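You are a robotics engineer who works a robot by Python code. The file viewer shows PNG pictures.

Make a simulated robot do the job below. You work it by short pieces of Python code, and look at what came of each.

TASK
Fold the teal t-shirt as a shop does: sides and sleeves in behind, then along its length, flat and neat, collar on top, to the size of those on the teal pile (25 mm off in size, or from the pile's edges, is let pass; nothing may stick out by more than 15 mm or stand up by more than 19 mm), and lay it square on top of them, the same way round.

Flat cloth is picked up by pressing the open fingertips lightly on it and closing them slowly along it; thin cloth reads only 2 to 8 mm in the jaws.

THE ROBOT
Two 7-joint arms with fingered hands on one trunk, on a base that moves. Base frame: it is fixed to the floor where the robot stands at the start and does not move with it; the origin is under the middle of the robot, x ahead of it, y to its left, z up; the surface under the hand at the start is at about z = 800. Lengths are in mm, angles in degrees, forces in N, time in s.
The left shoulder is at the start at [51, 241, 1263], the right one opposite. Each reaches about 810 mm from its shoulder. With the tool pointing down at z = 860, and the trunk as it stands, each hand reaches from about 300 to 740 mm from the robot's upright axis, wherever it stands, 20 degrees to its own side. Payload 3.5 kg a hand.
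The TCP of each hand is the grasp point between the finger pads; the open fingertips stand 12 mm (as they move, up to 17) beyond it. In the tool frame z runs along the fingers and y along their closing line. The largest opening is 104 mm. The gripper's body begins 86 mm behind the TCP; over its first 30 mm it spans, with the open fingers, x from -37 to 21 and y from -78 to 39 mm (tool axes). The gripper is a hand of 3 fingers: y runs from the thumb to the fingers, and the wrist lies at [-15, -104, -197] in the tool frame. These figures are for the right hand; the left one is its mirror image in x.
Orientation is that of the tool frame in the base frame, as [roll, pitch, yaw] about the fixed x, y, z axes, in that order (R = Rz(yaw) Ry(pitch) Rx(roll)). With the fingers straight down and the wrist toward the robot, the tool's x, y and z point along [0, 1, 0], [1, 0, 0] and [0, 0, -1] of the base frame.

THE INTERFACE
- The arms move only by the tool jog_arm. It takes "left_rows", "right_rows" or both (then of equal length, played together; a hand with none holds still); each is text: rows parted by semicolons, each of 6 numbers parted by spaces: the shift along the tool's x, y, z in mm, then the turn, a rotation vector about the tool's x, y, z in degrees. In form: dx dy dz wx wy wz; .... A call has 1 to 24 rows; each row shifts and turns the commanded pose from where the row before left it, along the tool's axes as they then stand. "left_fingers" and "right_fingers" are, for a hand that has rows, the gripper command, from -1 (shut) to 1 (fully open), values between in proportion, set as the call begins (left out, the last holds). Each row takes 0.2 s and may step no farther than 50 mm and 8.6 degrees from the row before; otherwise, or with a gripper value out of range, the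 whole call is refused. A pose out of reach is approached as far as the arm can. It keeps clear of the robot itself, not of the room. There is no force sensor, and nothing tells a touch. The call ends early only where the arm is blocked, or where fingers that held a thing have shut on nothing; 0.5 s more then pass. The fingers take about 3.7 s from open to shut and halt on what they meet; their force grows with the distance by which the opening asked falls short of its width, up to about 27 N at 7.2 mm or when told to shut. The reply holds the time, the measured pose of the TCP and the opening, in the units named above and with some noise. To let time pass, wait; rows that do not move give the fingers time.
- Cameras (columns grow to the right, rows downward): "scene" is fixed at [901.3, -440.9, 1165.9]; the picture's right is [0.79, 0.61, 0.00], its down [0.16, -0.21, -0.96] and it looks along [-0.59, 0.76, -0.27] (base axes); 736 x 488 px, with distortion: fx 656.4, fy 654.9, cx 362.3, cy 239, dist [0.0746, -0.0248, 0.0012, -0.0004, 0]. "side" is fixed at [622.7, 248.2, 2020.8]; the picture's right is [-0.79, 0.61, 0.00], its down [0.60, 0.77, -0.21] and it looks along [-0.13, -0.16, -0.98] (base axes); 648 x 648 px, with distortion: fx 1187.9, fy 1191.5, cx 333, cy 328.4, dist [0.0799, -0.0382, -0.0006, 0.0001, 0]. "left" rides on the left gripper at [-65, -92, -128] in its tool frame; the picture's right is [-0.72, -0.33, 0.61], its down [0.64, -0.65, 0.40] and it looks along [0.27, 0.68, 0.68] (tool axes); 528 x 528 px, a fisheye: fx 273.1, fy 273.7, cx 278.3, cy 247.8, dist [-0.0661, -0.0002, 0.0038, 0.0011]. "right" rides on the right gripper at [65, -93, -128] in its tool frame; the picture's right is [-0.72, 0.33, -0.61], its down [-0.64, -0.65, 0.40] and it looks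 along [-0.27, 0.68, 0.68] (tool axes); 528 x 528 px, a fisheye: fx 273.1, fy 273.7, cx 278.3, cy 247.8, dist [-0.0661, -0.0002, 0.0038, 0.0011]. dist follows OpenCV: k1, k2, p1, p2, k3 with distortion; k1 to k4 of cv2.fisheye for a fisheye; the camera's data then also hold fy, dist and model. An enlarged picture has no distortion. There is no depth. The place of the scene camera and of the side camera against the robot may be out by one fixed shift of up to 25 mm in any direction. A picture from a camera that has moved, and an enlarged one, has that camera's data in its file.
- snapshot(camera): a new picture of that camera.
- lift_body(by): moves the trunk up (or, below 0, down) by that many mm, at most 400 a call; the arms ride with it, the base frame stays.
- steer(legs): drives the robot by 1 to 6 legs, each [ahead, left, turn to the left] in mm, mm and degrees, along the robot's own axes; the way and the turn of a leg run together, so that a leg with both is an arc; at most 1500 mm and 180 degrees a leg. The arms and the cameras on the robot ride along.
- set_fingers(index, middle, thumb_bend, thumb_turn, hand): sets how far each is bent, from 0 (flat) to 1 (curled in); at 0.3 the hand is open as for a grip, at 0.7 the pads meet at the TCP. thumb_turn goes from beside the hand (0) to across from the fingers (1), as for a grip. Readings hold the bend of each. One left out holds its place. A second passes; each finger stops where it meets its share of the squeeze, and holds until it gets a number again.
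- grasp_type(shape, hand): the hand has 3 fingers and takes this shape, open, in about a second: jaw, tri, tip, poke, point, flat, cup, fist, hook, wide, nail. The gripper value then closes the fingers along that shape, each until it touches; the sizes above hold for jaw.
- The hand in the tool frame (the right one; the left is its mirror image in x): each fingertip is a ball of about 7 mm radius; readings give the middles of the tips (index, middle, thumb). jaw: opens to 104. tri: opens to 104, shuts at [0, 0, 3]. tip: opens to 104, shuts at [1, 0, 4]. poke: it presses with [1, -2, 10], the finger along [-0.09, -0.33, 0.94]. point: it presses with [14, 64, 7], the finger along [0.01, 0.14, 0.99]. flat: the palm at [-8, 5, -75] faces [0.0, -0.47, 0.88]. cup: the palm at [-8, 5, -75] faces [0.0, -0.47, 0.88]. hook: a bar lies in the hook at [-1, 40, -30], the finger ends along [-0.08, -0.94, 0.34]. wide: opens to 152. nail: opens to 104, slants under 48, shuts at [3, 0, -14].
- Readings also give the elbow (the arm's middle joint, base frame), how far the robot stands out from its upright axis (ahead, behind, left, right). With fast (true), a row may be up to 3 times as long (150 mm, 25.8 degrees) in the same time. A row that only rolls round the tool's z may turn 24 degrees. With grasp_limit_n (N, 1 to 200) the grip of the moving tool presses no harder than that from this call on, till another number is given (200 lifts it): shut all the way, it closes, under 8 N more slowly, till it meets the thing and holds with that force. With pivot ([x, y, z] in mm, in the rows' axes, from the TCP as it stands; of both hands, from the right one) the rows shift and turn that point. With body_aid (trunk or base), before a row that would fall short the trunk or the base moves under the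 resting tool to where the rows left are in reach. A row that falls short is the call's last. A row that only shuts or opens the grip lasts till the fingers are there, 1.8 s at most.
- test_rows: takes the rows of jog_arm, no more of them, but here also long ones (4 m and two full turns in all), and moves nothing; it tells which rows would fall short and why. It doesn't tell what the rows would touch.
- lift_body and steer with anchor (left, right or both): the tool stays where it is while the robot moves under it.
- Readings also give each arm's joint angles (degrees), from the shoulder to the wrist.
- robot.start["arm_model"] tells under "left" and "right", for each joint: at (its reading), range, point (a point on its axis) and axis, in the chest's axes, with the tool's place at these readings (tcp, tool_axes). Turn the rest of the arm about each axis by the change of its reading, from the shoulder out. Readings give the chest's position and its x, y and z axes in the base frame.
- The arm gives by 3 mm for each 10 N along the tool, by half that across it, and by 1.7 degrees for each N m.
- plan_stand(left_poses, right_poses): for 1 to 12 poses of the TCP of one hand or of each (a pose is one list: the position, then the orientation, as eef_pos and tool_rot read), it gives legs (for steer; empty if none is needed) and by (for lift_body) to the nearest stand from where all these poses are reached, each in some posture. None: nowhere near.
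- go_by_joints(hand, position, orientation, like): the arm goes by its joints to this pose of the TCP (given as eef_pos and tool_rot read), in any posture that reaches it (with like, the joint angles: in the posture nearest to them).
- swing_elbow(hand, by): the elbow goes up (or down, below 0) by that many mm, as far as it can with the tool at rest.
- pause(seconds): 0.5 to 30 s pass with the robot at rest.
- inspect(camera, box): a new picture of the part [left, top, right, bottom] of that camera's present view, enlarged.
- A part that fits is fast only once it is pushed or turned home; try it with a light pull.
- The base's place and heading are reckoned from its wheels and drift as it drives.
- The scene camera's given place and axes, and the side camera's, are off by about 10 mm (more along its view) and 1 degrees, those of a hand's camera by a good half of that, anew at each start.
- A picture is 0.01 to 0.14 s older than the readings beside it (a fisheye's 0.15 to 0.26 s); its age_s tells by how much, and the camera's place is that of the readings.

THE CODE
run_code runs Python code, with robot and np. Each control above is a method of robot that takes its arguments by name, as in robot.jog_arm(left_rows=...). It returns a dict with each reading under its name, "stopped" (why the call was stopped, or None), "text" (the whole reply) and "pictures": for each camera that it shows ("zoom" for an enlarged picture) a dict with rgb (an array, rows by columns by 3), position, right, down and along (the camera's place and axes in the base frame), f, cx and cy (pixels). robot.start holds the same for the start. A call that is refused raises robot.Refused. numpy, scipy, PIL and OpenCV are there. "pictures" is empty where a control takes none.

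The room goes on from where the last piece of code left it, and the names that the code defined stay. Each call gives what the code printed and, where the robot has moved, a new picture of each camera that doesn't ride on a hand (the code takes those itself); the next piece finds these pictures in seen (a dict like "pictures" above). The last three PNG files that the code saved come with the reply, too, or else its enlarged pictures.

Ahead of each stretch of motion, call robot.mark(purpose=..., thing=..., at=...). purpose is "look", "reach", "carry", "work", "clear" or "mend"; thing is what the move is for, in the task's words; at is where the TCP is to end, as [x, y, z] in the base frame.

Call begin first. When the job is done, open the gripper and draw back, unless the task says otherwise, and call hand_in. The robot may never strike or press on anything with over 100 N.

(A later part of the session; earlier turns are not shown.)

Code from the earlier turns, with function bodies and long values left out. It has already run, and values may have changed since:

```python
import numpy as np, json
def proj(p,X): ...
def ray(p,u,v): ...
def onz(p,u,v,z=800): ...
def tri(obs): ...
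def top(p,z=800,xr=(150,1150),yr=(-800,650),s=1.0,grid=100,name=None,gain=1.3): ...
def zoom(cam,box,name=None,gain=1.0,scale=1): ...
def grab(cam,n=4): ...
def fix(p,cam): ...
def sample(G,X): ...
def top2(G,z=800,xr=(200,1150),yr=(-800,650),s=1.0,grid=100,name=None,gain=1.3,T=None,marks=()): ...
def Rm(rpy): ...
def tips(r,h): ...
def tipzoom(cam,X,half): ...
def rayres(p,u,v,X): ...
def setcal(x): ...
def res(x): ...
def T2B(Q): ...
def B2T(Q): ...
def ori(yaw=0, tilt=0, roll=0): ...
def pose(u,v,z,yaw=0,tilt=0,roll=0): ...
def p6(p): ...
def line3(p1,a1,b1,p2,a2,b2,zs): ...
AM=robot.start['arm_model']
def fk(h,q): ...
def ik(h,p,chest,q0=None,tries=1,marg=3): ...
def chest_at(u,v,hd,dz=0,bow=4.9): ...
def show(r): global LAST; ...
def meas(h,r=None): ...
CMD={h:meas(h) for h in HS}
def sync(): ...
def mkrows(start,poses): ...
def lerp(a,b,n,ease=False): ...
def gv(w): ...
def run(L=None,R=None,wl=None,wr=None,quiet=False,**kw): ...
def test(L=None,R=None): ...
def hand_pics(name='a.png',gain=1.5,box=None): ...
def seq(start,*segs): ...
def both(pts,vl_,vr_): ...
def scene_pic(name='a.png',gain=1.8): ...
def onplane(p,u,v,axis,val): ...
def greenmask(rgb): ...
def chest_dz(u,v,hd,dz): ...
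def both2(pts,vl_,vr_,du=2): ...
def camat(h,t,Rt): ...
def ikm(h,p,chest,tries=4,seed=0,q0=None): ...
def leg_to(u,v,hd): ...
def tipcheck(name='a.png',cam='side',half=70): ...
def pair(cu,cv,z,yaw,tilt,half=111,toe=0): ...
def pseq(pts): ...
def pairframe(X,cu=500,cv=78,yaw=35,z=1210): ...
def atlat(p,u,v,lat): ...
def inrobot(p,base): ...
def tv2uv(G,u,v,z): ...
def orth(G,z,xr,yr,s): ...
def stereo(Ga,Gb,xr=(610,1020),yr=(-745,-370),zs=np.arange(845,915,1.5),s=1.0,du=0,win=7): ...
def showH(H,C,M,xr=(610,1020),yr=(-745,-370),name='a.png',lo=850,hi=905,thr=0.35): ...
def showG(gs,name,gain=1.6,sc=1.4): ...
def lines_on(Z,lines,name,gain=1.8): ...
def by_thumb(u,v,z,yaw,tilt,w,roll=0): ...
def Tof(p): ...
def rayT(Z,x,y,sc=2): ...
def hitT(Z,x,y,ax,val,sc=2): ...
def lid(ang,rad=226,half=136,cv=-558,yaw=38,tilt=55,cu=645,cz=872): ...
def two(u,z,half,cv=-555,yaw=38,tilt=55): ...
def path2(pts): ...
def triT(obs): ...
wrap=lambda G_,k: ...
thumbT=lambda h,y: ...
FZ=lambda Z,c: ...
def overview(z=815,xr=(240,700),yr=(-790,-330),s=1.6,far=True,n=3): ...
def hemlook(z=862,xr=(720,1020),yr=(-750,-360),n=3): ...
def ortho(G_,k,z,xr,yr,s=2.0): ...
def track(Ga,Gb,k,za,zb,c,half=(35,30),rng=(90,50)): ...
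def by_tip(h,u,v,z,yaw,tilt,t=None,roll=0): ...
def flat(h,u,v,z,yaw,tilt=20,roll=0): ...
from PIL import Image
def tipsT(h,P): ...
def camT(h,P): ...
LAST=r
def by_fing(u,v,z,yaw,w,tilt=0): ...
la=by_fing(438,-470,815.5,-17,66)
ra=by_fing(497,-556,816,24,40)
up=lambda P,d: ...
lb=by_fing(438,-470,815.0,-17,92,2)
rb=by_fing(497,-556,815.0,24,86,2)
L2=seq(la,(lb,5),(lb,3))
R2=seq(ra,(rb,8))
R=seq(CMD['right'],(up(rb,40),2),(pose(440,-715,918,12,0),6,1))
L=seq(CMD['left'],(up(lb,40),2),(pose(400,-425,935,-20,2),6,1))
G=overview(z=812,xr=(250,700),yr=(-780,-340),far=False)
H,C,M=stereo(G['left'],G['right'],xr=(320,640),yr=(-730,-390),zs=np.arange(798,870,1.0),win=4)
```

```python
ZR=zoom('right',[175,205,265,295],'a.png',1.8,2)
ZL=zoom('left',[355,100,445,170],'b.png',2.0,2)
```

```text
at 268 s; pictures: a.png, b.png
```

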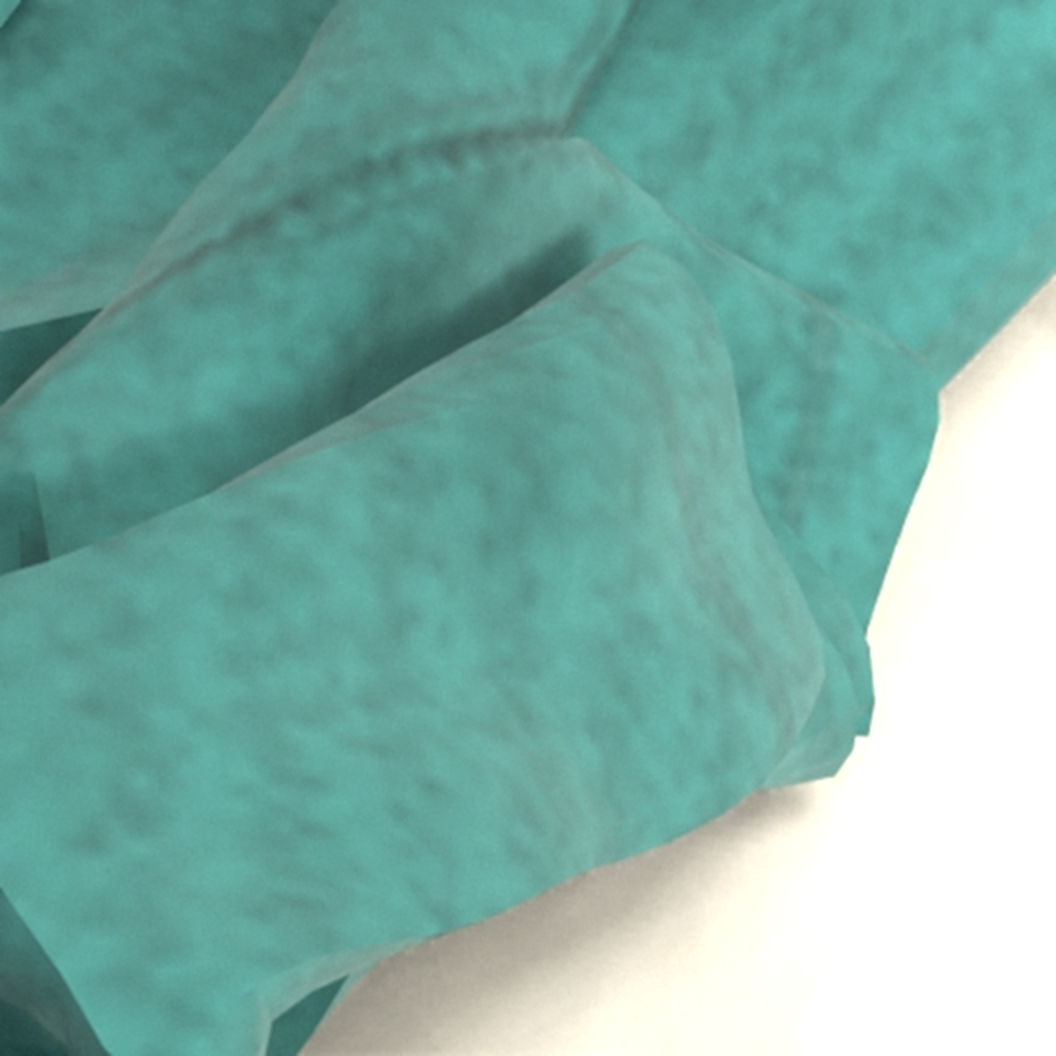

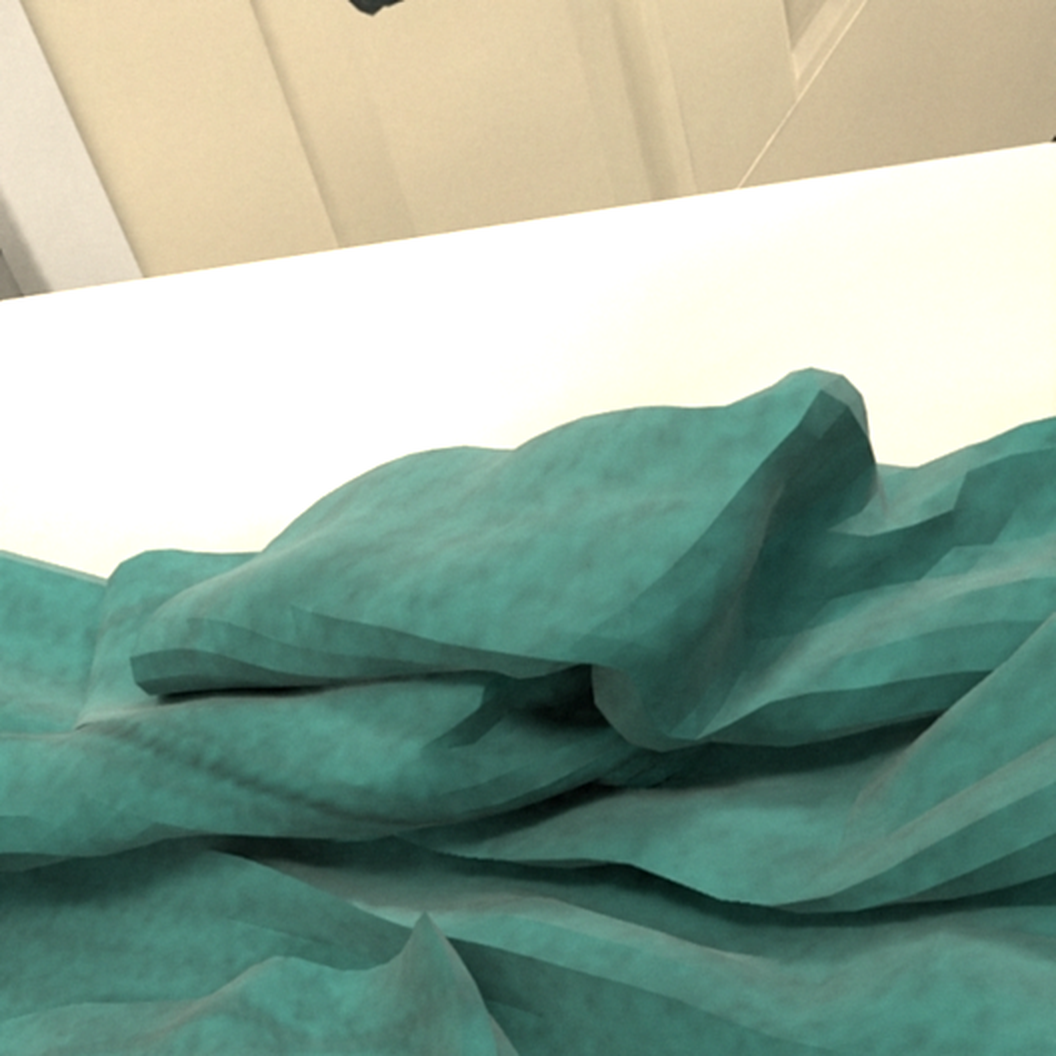

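```python
for j in robot.start['arm_model']['left']['joints'] if 'joints' in robot.start['arm_model']['left'] else []: print(j['range'])
for n,a,b in [('armpit',(572,132),(80,725)),('inner far corner',(640,242),(135,660)),('outer far',(822,665),(300,515)),('low corner',(940,392),(108,580))]:
    print(n,triT([(ZR,*a,2),(ZL,*b,2)]))
for x,y,z in [(822,665,822),(835,775,810),(760,790,815),(600,868,822),(430,938,825),(265,992,835),(870,735,806)]: print((x,y),hitT(ZR,x,y,2,z))
```

```text
armpit (array([ 541., -637.,  824.]), [0.4, 0.4])
inner far corner (array([ 537., -650.,  826.]), [0.5, 0.5])
outer far (array([ 535., -694.,  811.]), [3.1, 3.1])
low corner (array([ 573., -682.,  809.]), [1.4, 1.4])
(822, 665) [ 522. -694.  822.]
(835, 775) [ 524. -704.  810.]
(760, 790) [ 511. -699.  815.]
(600, 868) [ 487. -693.  822.]
(430, 938) [ 468. -687.  825.]
(265, 992) [ 448. -680.  835.]
(870, 735) [ 534. -704.  806.]
at 268 s; pictures: none, as the robot has not moved
```

```python
print(AM['left']['range'])
bu,bv=B2T([LAST['robot x, y, heading'][0],LAST['robot x, y, heading'][1],0])[:2]; print(bu,bv)
for dz in [0,-60,-110]:
    ch=chest_dz(bu,bv,-0.6,dz); print('dz',dz)
    for nm,h,P in [('L pick',"left",pose(508,-688,822,-70,10)),('L pick t25',"left",pose(508,-688,822,-70,25)),('L end','left',pose(425,-450,825,-62,25)),
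                   ('R pick','right',pose(508,-690,822,80,10)),('R end','right',pose(425,-450,825,100,0)),
                   ('L sh','left',pose(315,-425,812,-10,0)),('L sh t20','left',pose(315,-425,812,-10,20)),('R sh','right',pose(325,-650,812,10,0))]:
        print('  ',nm,ikm(h,P,ch,tries=2))
```

```text
[[-66.0, 170.0], [-23.0, 147.0], [-147.0, 147.0], [2.0, 144.0], [-164.0, 164.0], [-115.0, 115.0], [-172.0, 172.0]]
-72.71078436064309 -527.2931270533119
dz 0
   L pick (np.float64(34.3), array([ 64, -20, -72,  11, 102, -33, -67]), array([ 219, -419, 1131]))
   L pick t25 (np.float64(28.1), array([ 59, -17, -56,  11, 117, -33, -96]), array([ 216, -402, 1110]))
   L end (np.float64(0.0), array([ 29,  29, -43,  80,  90, -35, -62]), array([ 113, -159, 1022]))
   R pick (np.float64(5.7), array([ 68,  11, -93,  12, -34,  64,  75]), array([ 244, -799, 1127]))
   R end (np.float64(0.1), array([ 66, -14, -75,  19,  99, -60, -83]), array([ 230, -672, 1130]))
   L sh (np.float64(0.0), array([ 16,  28, -52, 115,  -1, -73,  49]), array([  52, -164,  995]))
   L sh t20 (np.float64(0.0), array([  3,  30, -50, 115, -31, -54,  62]), array([ -10, -157,  989]))
   R sh (np.float64(0.0), array([ 26,  35, -62, 114,   5, -70,  58]), array([  81, -923, 1025]))
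dz -60
   L pick (np.float64(2.0), array([ 73, -21, -74,  12, 102, -39, -60]), array([ 245, -423, 1095]))
   L pick t25 (np.float64(0.0), array([ 63,  -9, -66,  32, 107, -31, -71]), array([ 244, -363, 1045]))
   L end (np.float64(0.0), array([ 34,  37, -46,  95,  80, -35, -42]), array([ 128, -124,  983]))
   R pick (np.float64(0.0), array([ 63,  26, -57,  50, 103, -65, -78]), array([ 231, -882, 1055]))
   R end (np.float64(0.0), array([ 70,   0, -77,  52,  93, -61, -60]), array([ 263, -745, 1070]))
   L sh (np.float64(0.0), array([ 42,  39, -75, 127,   9, -83,  71]), array([ 148, -120, 1000]))
   L sh t20 (np.float64(0.0), array([  3,  31, -48, 129, -26, -64,  54]), array([  -2, -151,  931]))
   R sh (np.float64(0.0), array([ 48,  42, -79, 126,  12, -79,  72]), array([ 150, -952, 1021]))
dz -110
   L pick (np.float64(0.0), array([ 78,  -7, -81,  44,  88, -39, -30]), array([ 285, -355, 1045]))
   L pick t25 (np.float64(0.0), array([ 69,   1, -74,  54,  93, -28, -42]), array([ 271, -315, 1003]))
   L end (np.float64(0.0), array([ 38,  42, -46, 106,  74, -37, -29]), array([ 142, -104,  951]))
   R pick (np.float64(0.0), array([ 67,  33, -59,  64, 103, -65, -67]), array([ 234, -915, 1020]))
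   R end (np.float64(0.0), array([ 76,   5, -77,  65,  92, -63, -50]), array([ 285, -769, 1038]))
   L sh (np.float64(0.0), array([ 63,  41, -88, 136,  18, -89,  82]), array([ 209, -112, 1006]))
   L sh t20 (np.float64(0.0), array([  3,  28, -44, 139, -23, -72,  44]), array([   1, -164,  875]))
   R sh (np.float64(0.0), array([ 67,  44, -90, 135,  21, -84,  82]), array([ 200, -961, 1024]))
at 268 s; pictures: none, as the robot has not moved
```

```python
robot.mark(purpose='mend',thing='teal t-shirt (right sleeve cuff)',at=[float(x) for x in pose(508,-690,826)[0]])
r=robot.lift_body(by=-110,anchor='both'); LAST=r; sync(); show(r)
R=seq(CMD['right'],(pose(520,-835,880,52,0),9,1))
L=seq(CMD['left'],(pose(506,-672,885,-68,8),9,1))
test(L,R)
```

```text
left T [ 400.6 -424.6  937.8] rot [178.0, -0.1, 75.3] w 93.6 q [52.9, 27.7, -40.8, 128.2, 33.7, -101.8, 39.6] elb [ 214. -166.  965.] tips [[-7.0, 53.1, 3.6], [10.7, 53.0, 4.4], [-0.2, -53.8, 3.2]]
right T [ 440.5 -714.8  920.1] rot [179.8, 0.1, 107.2] w 78.5 q [65.6, 47.6, -55.5, 120.3, 45.7, -83.0, 48.2] elb [ 195. -977. 1041.] tips [[6.0, 44.8, 3.6], [-10.4, 44.6, 3.9], [0.2, -45.1, 3.8]]
stopped None t 270.4 base [-24.9, -531.7, 4.6] chest [ -14. -528. 1155.] bow 9.9 [-249.0, 505.0]
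every row is in reach
left fingertips at the last pose, as now bent (base frame): [[583.0, -674.0, 887.0], [599.0, -666.0, 887.0], [541.0, -576.0, 873.0]]
right fingertips at the last pose, as now bent (base frame): [[612.0, -744.0, 875.0], [627.0, -753.0, 875.0], [568.0, -822.0, 876.0]]
at 270 s; pictures: scene, side
```

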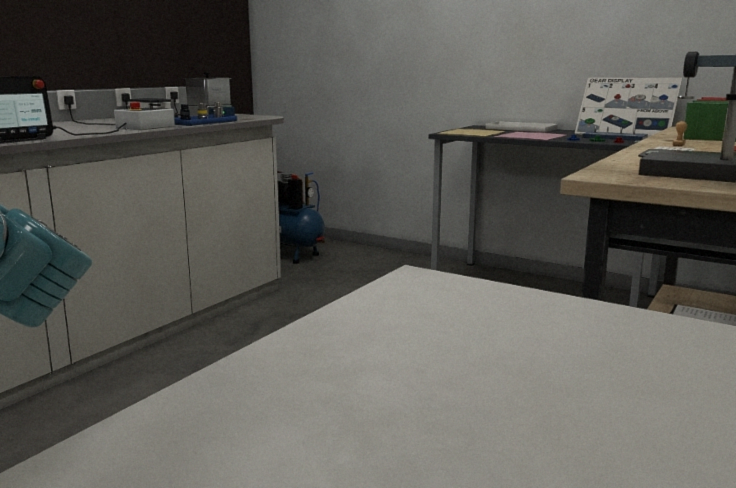

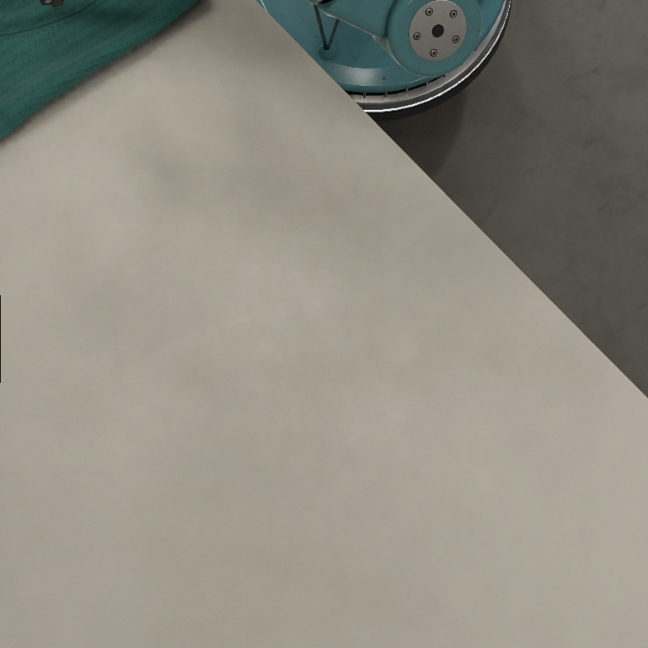

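```python
r=run(L,R,wl=38,wr=44)
ps=hand_pics('a.png',1.6)
```

```text
left T [ 506.1 -672.5  884.4] rot [171.8, -0.2, 27.1] w 35.5 q [72.8, -5.6, -57.3, 57.4, 61.6, -58.0, -19.9] elb [ 280. -344. 1030.] tips [[-5.6, 26.0, 4.0], [10.6, 26.1, 4.2], [-0.1, -27.3, 3.2]]
right T [ 519.6 -834.4  879.4] rot [179.9, 0.0, 147.0] w 43.4 q [67.6, 48.9, -50.8, 75.2, 88.4, -67.0, -37.8] elb [ 194. -983. 1053.] tips [[5.4, 29.0, 4.1], [-11.2, 28.8, 4.0], [0.4, -30.2, 3.5]]
stopped None t 272.7 base [-24.9, -531.7, 4.6] chest [ -14. -528. 1155.] bow 9.9 [-249.0, 505.0]
at 273 s; pictures: scene, side, a.png
```

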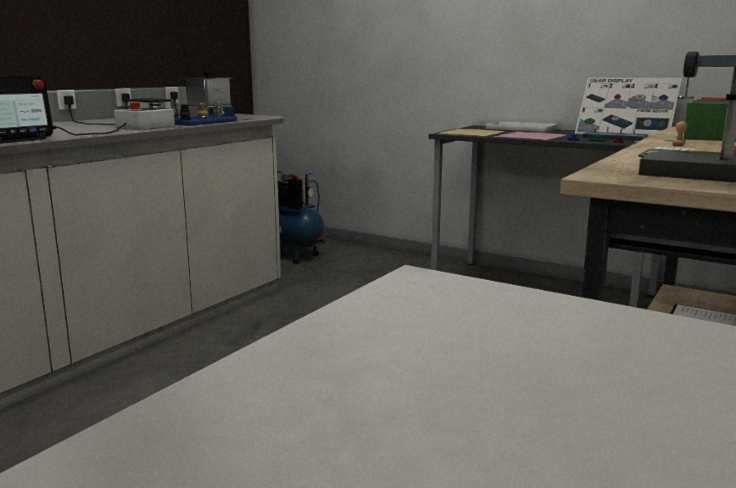

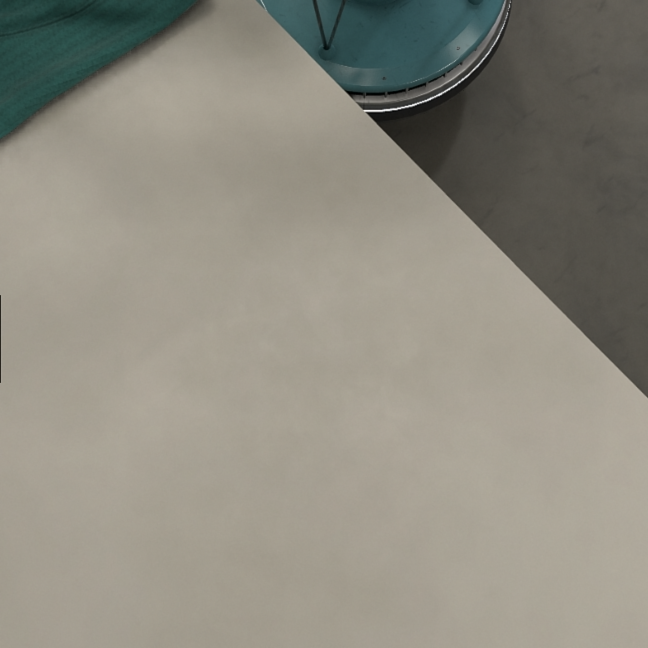

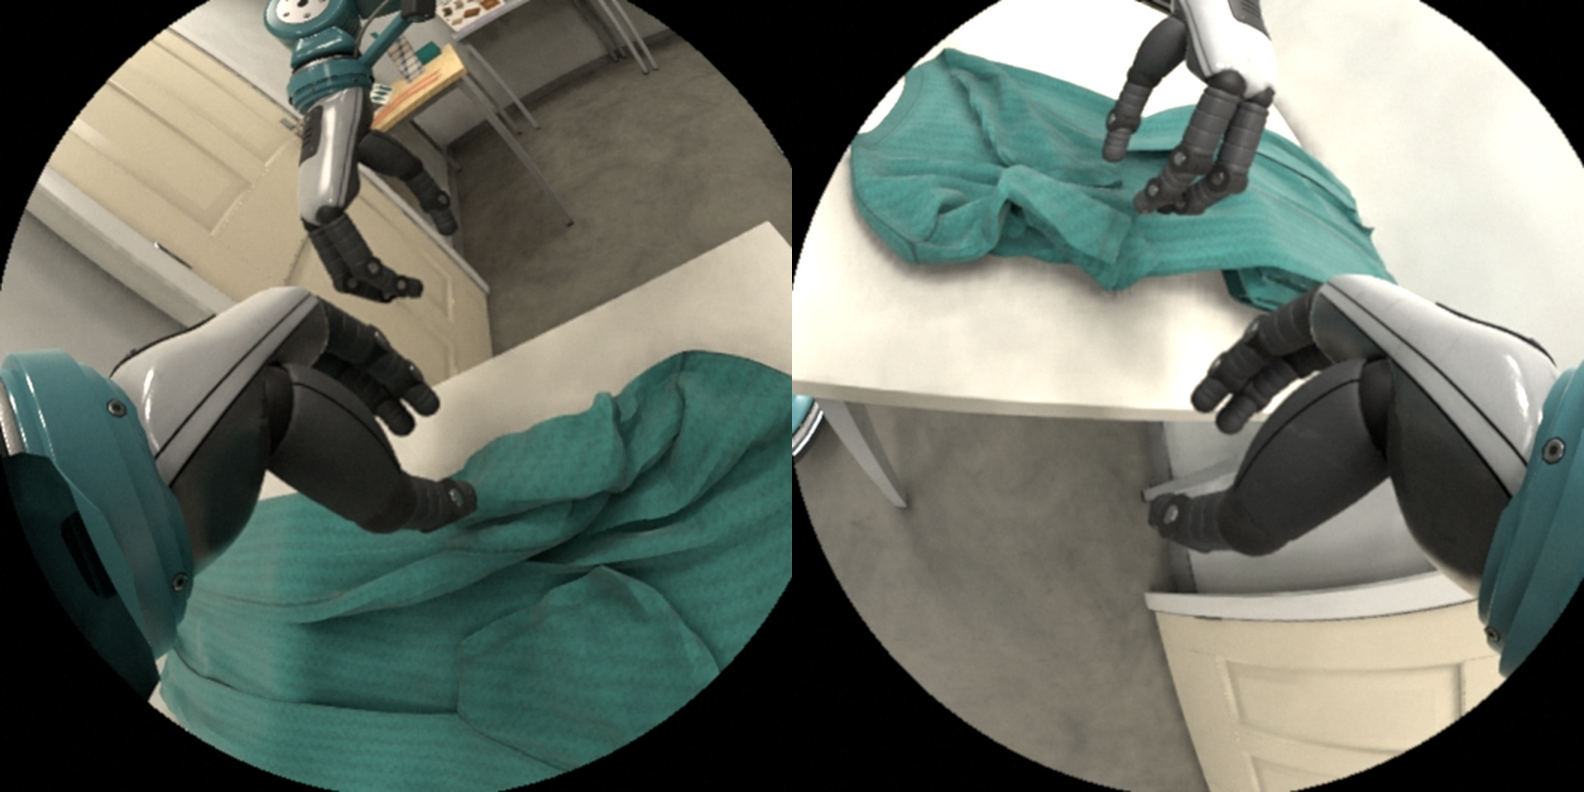

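```python
ZRo=ZR
ZR=zoom('right',[125,85,265,225],'a.png',1.7,2)
ZL=zoom('left',[290,230,440,380],'b.png',1.9,2)
```

```text
at 273 s; pictures: a.png, b.png
```

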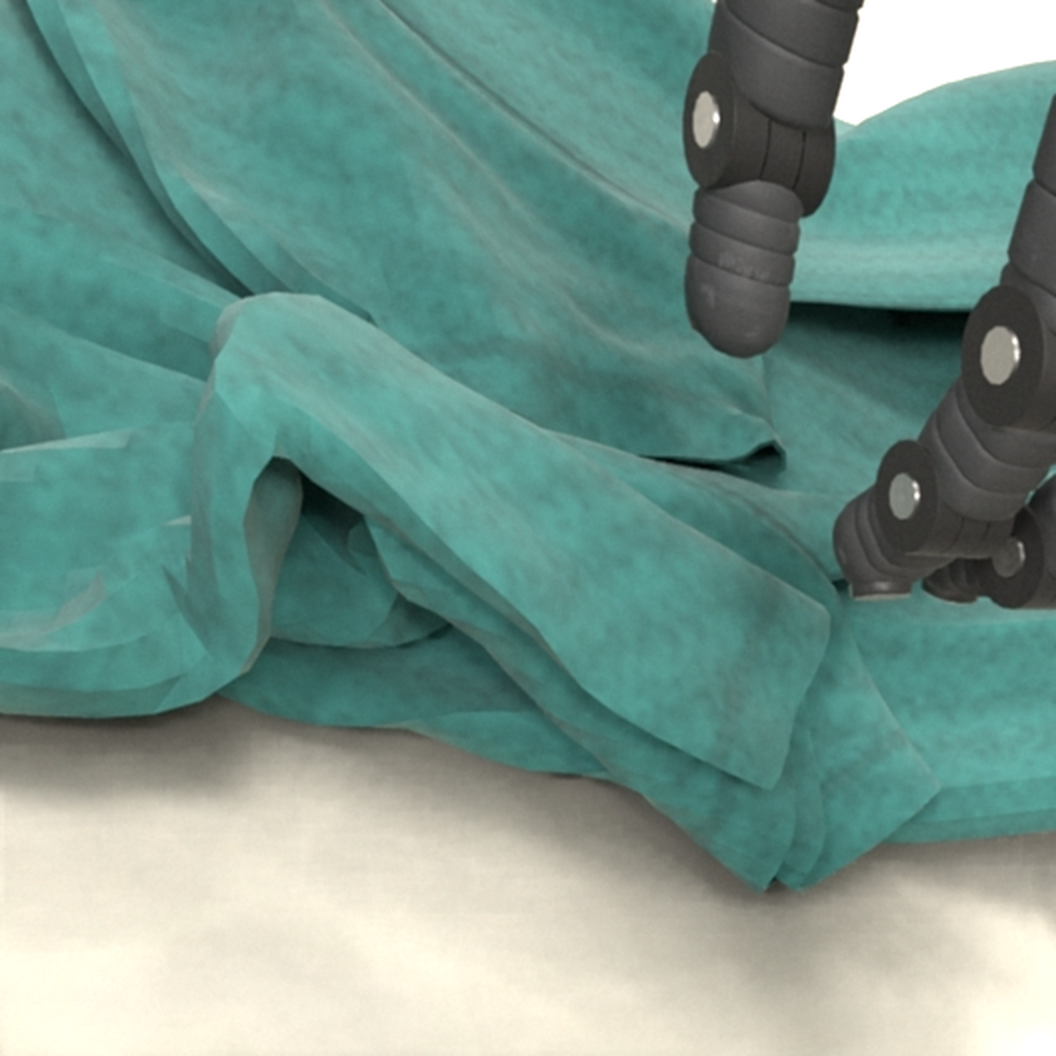

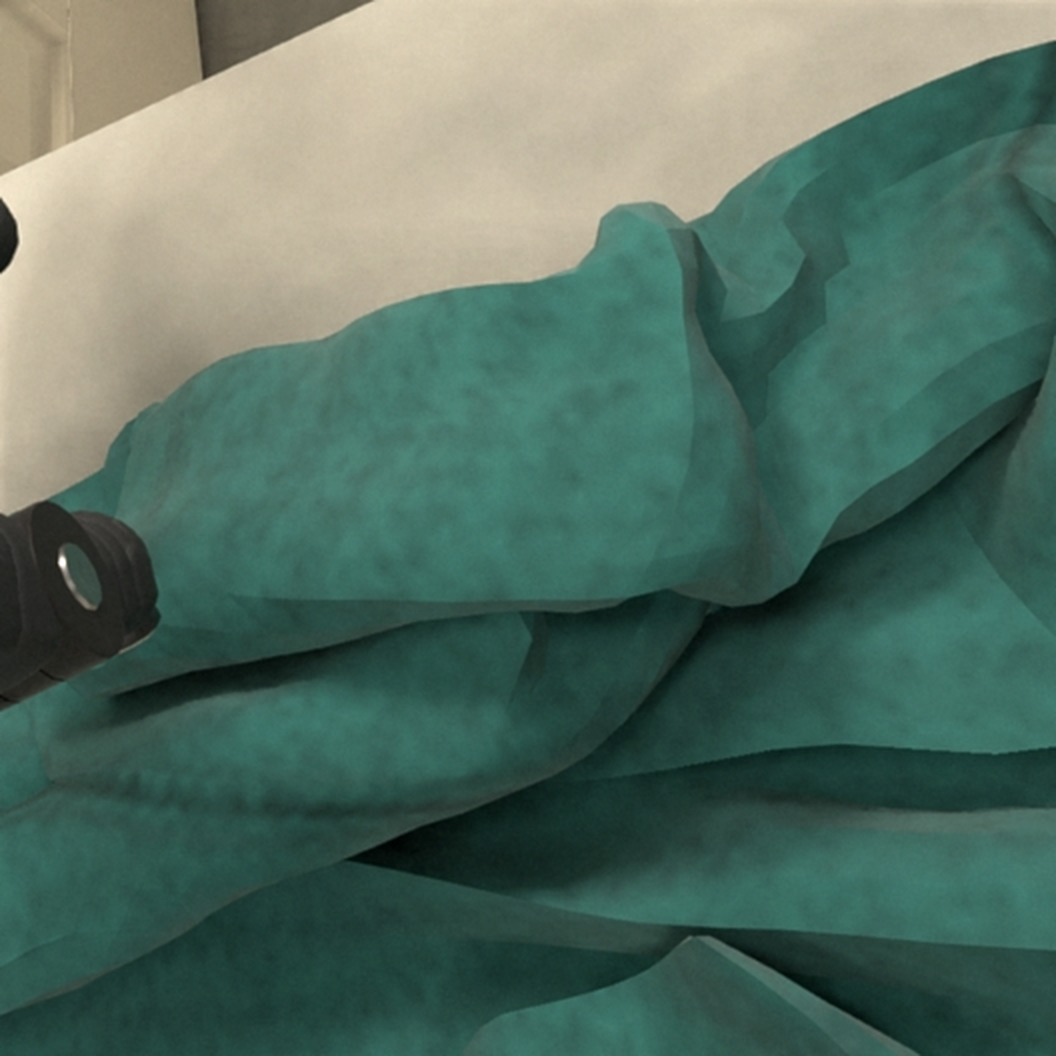

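```python
for n,a,b in [('corner',(770,785),(822,675)),('low fold',(767,890),(835,775)),('low fold2',(800,890),(870,735)),('inner far',(828,610),(640,242)),('low corner',(940,785),(940,392)),('edge a',(580,680),(700,820)),('edge a2',(580,680),(600,868)),('edge b',(430,530),(430,938)),('edge c',(285,457),(265,992))]:
    print(n,triT([(ZR,*a,2),(ZRo,*b,2)]))
for n,a,b in [('e1',(580,680),(230,357)),('e2',(480,575),(335,335)),('e3',(400,495),(450,290)),('top',(240,300),(680,480)),('top2',(240,300),(660,210))]:
    print(n,triT([(ZR,*a,2),(ZL,*b,2)]))
GR=grab('right',3)
H,C,M=stereo(G['right'],GR,xr=(420,590),yr=(-720,-620),zs=np.arange(800,850,0.8),win=3)
showH(H,C,M,xr=(420,590),yr=(-720,-620),name='c.png',lo=800,hi=850)
Image.open('c.png').resize((600,1020),Image.NEAREST).save('c.png')
```

```text
corner (array([ 519., -694.,  824.]), [0.5, 0.5])
low fold (array([ 525., -704.,  807.]), [0.6, 0.6])
low fold2 (array([ 532., -704.,  808.]), [0.3, 0.3])
inner far (array([ 533., -651.,  830.]), [0.1, 0.1])
low corner (array([ 557., -681.,  824.]), [0.3, 0.3])
edge a (array([ 482., -695.,  838.]), [4.0, 4.0])
edge a2 (array([ 481., -692.,  832.]), [0.1, 0.1])
edge b (array([ 455., -685.,  846.]), [0.6, 0.6])
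edge c (array([ 439., -681.,  847.]), [3.3, 3.3])
e1 (array([ 486., -695.,  839.]), [7.3, 7.3])
e2 (array([ 468., -689.,  846.]), [6.3, 6.3])
e3 (array([ 453., -687.,  852.]), [3.7, 3.7])
top (array([ 433., -659.,  850.]), [4.7, 4.7])
top2 (array([ 428., -680.,  865.]), [1.2, 1.2])
at 273 s; pictures: c.png
```

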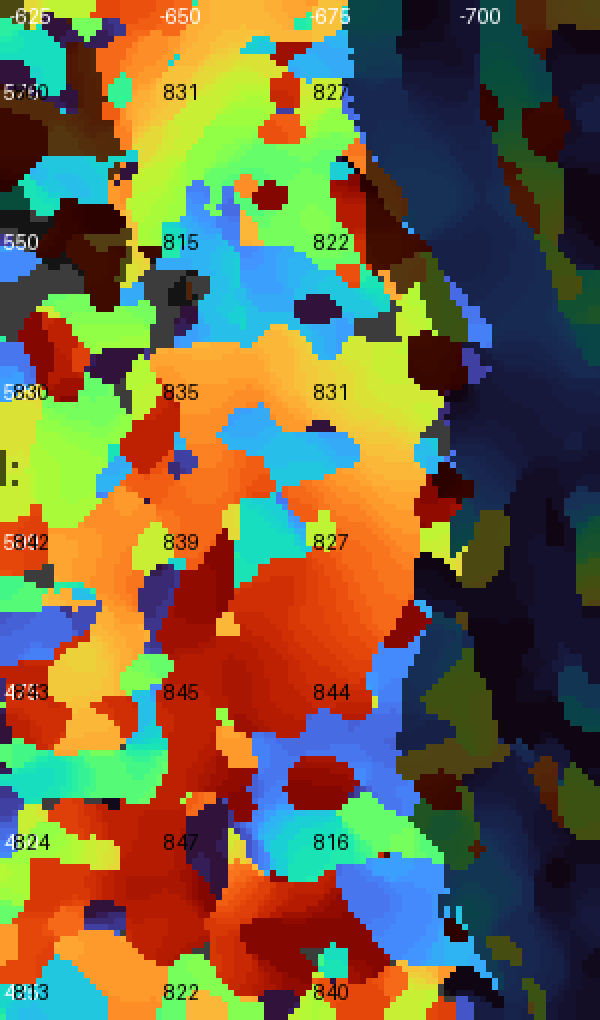

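```python
g=pose(502,-690,838.5,-76,-3)
L=seq(CMD['left'],(pose(503,-688,862,-74,0),2),(g,3,1))
test(L,None)
r=run(L,None,wl=28)
ZR=zoom('right',[140,100,260,220],'a.png',1.7,2)
ZL=zoom('left',[240,240,400,400],'b.png',1.9,2)
```

```text
left hand would fall short: row 5 (row 5: joint 2 at its end (1 is at the shoulder); short by 5.0 mm and 1.0 degrees; the last pose is in reach with the trunk moved by -150.0 mm; with body_aid the robot looks for a place from which the rows are in reach)
left fingertips at the last pose, as now bent (base frame): [[565.0, -668.0, 832.0], [581.0, -663.0, 832.0], [554.0, -616.0, 836.0]]
left T [ 502.7 -689.7  843.2] rot [-177.9, -0.3, 19.7] w 27.4 q [84.2, -23.3, -71.5, 17.3, 85.5, -55.8, -43.8] elb [ 266. -434. 1090.] tips [[-5.3, 20.4, 4.1], [10.9, 21.0, 3.4], [0.8, -22.3, 2.9]]
right T [ 519.9 -834.9  879.6] rot [179.9, 0.0, 146.9] w 43.4 q [67.5, 48.9, -50.8, 75.1, 88.4, -66.9, -37.9] elb [ 194. -983. 1053.] tips [[5.4, 29.0, 4.1], [-11.2, 28.8, 4.0], [0.4, -30.2, 3.5]]
stopped None t 275.2 base [-24.9, -531.7, 4.6] chest [ -14. -528. 1156.] bow 9.8 [-250.0, 504.0]
at 276 s; pictures: scene, side, a.png, b.png
```

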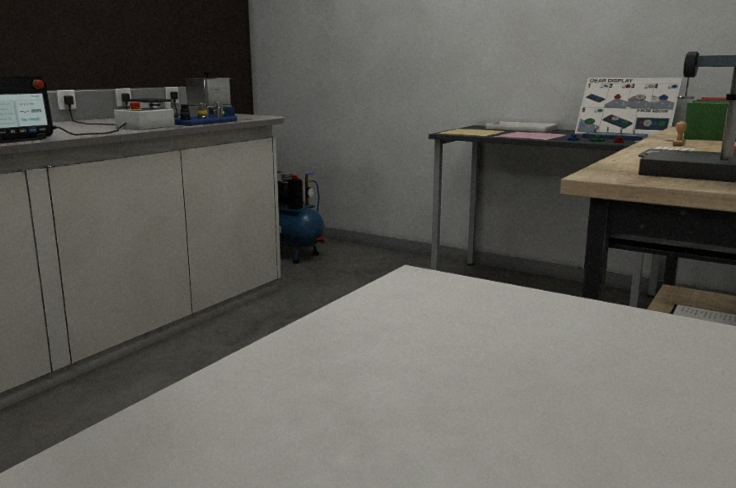

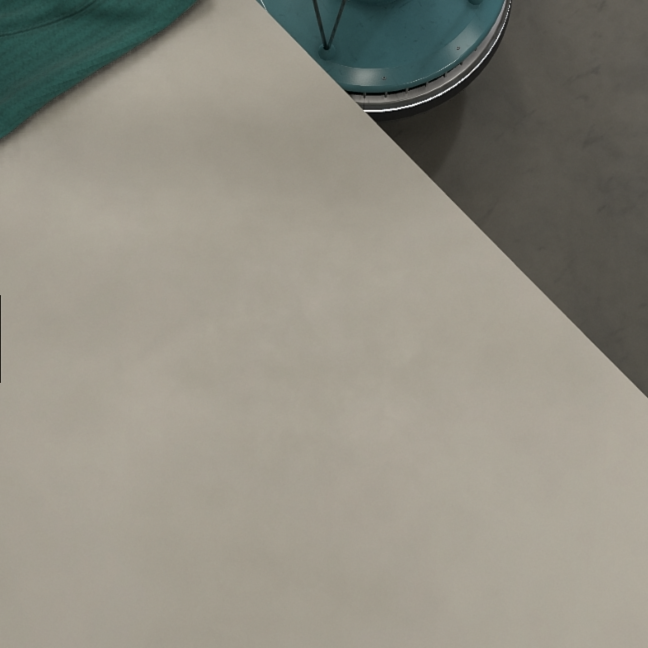

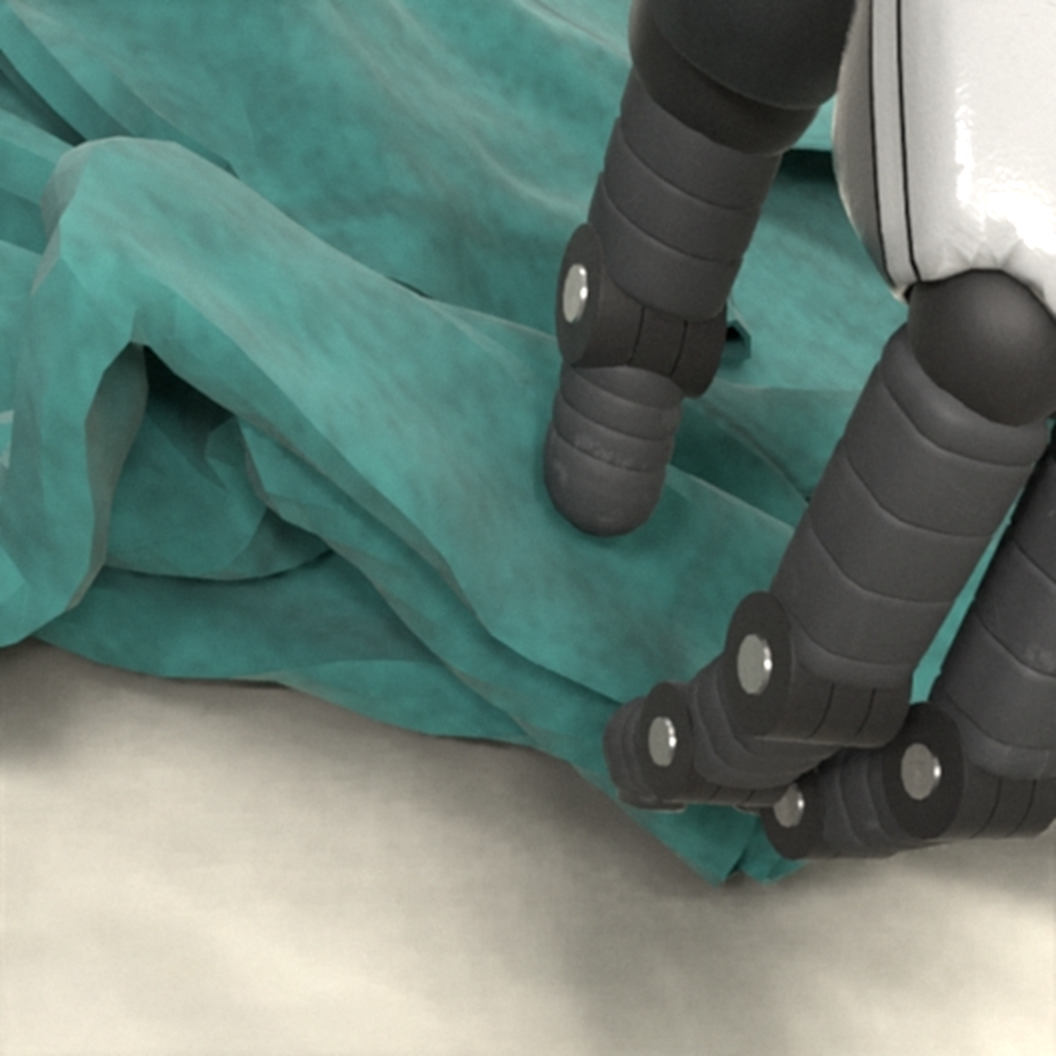

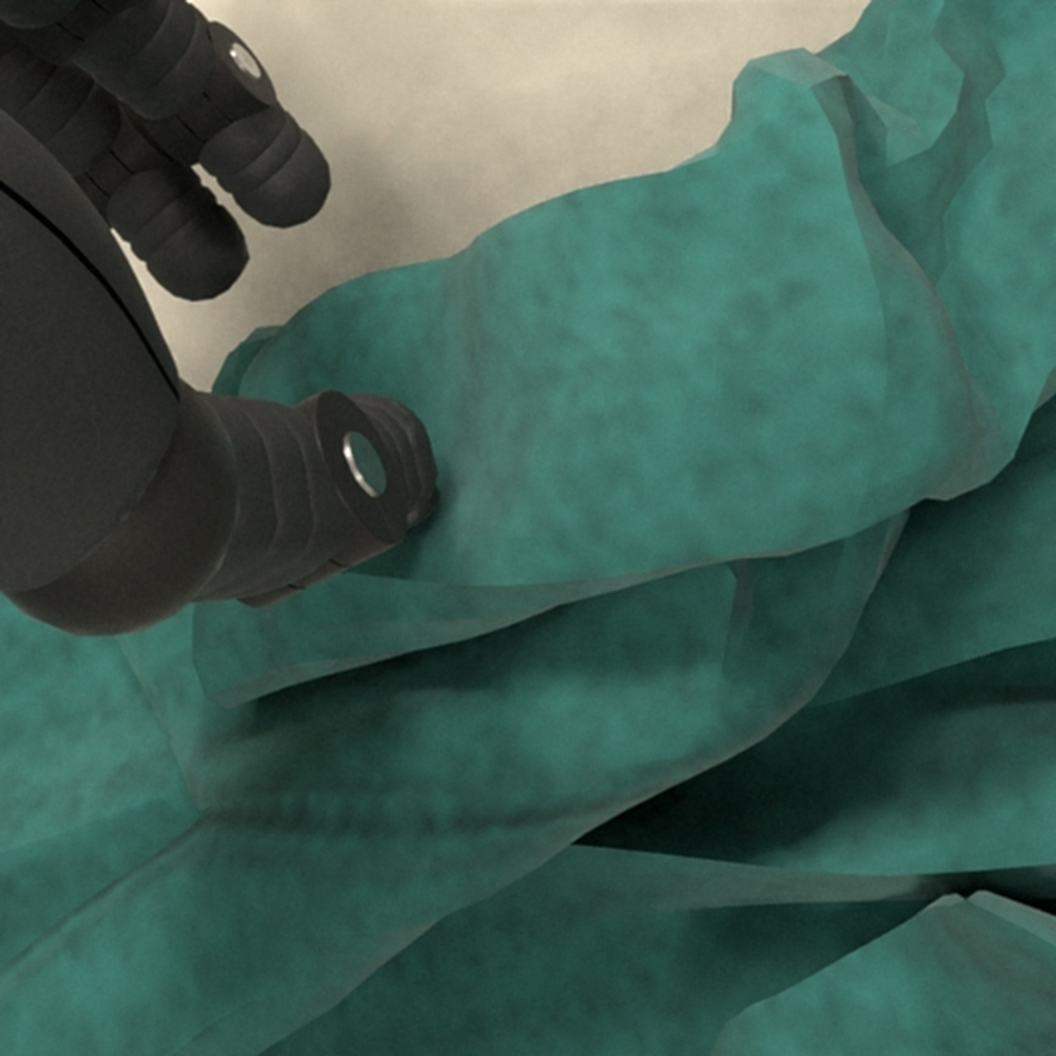

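```python
sync()
g=by_thumb(497,-670,838,-74,-12,28,roll=16)
g2=by_thumb(497,-670,838,-74,-10,0,roll=16)
print(Tof(g),tipsT('left',g),Tof(g2))
L=seq(CMD['left'],(g,4,1))
test(L+seq(g,(g2,4),(pose(490,-660,900,-72,0,16),3)),None)
```

```text
[ 502.3 -691.5  836.2] [[ 504. -711.  827.]
 [ 519. -708.  832.]
 [ 498. -670.  838.]] [ 498.5 -678.3  839.5]
every row is in reach
left fingertips at the last pose, as now bent (base frame): [[551.0, -634.0, 894.0], [566.0, -628.0, 898.0], [539.0, -593.0, 897.0]]
at 276 s; pictures: scene, side
```

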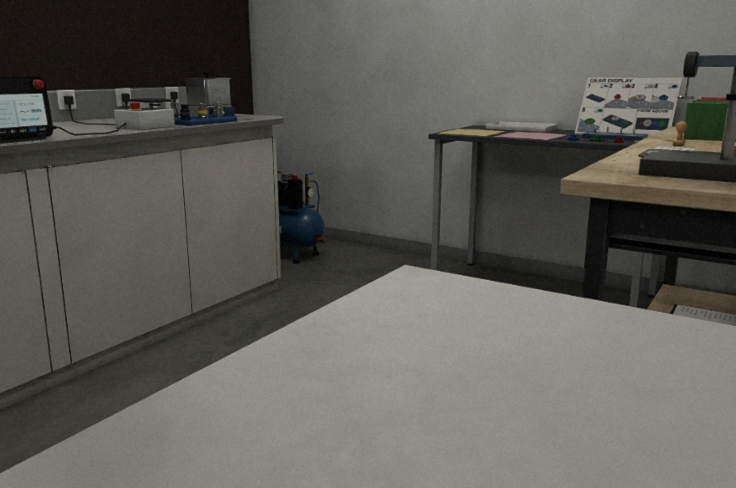

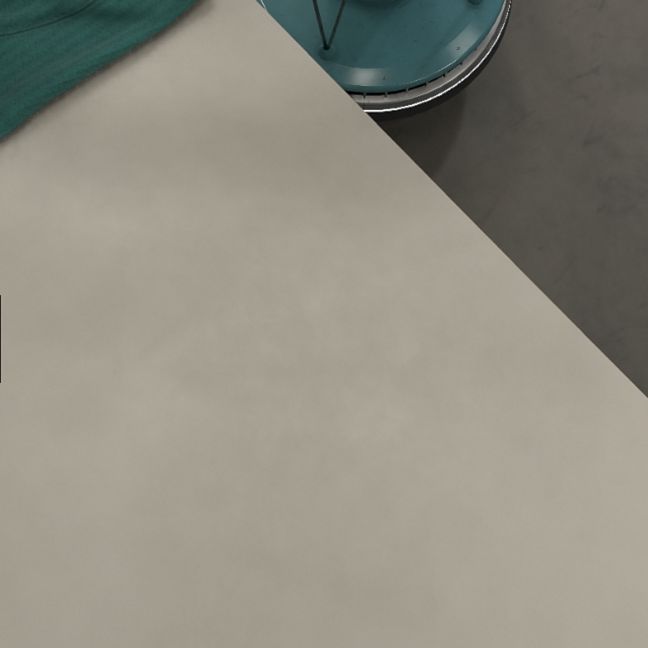

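```python
r=run(L,None)
print(tipsT('left',meas('left')))
ZR=zoom('right',[140,100,260,220],'a.png',1.7,2)
ZL=zoom('left',[240,240,400,400],'b.png',1.9,2)
```

```text
left T [ 501.5 -690.9  835.4] rot [-167.3, -15.6, 17.4] w 27.4 q [85.9, -23.0, -89.2, 30.7, 73.3, -53.9, -24.5] elb [ 265. -435. 1090.] tips [[-5.3, 20.4, 4.1], [10.9, 21.0, 3.4], [0.8, -22.3, 2.9]]
right T [ 519.9 -834.7  879.5] rot [179.9, -0.1, 146.9] w 43.4 q [67.5, 48.8, -50.8, 74.9, 88.4, -66.8, -38.0] elb [ 193. -982. 1054.] tips [[5.4, 29.0, 4.1], [-11.2, 28.8, 4.0], [0.4, -30.2, 3.5]]
stopped None t 277.5 base [-24.9, -531.7, 4.6] chest [ -14. -528. 1157.] bow 9.8 [-250.0, 504.0]
[[ 503. -710.  826.]
 [ 518. -708.  831.]
 [ 497. -669.  838.]]
at 277 s; pictures: scene, side, a.png, b.png
```

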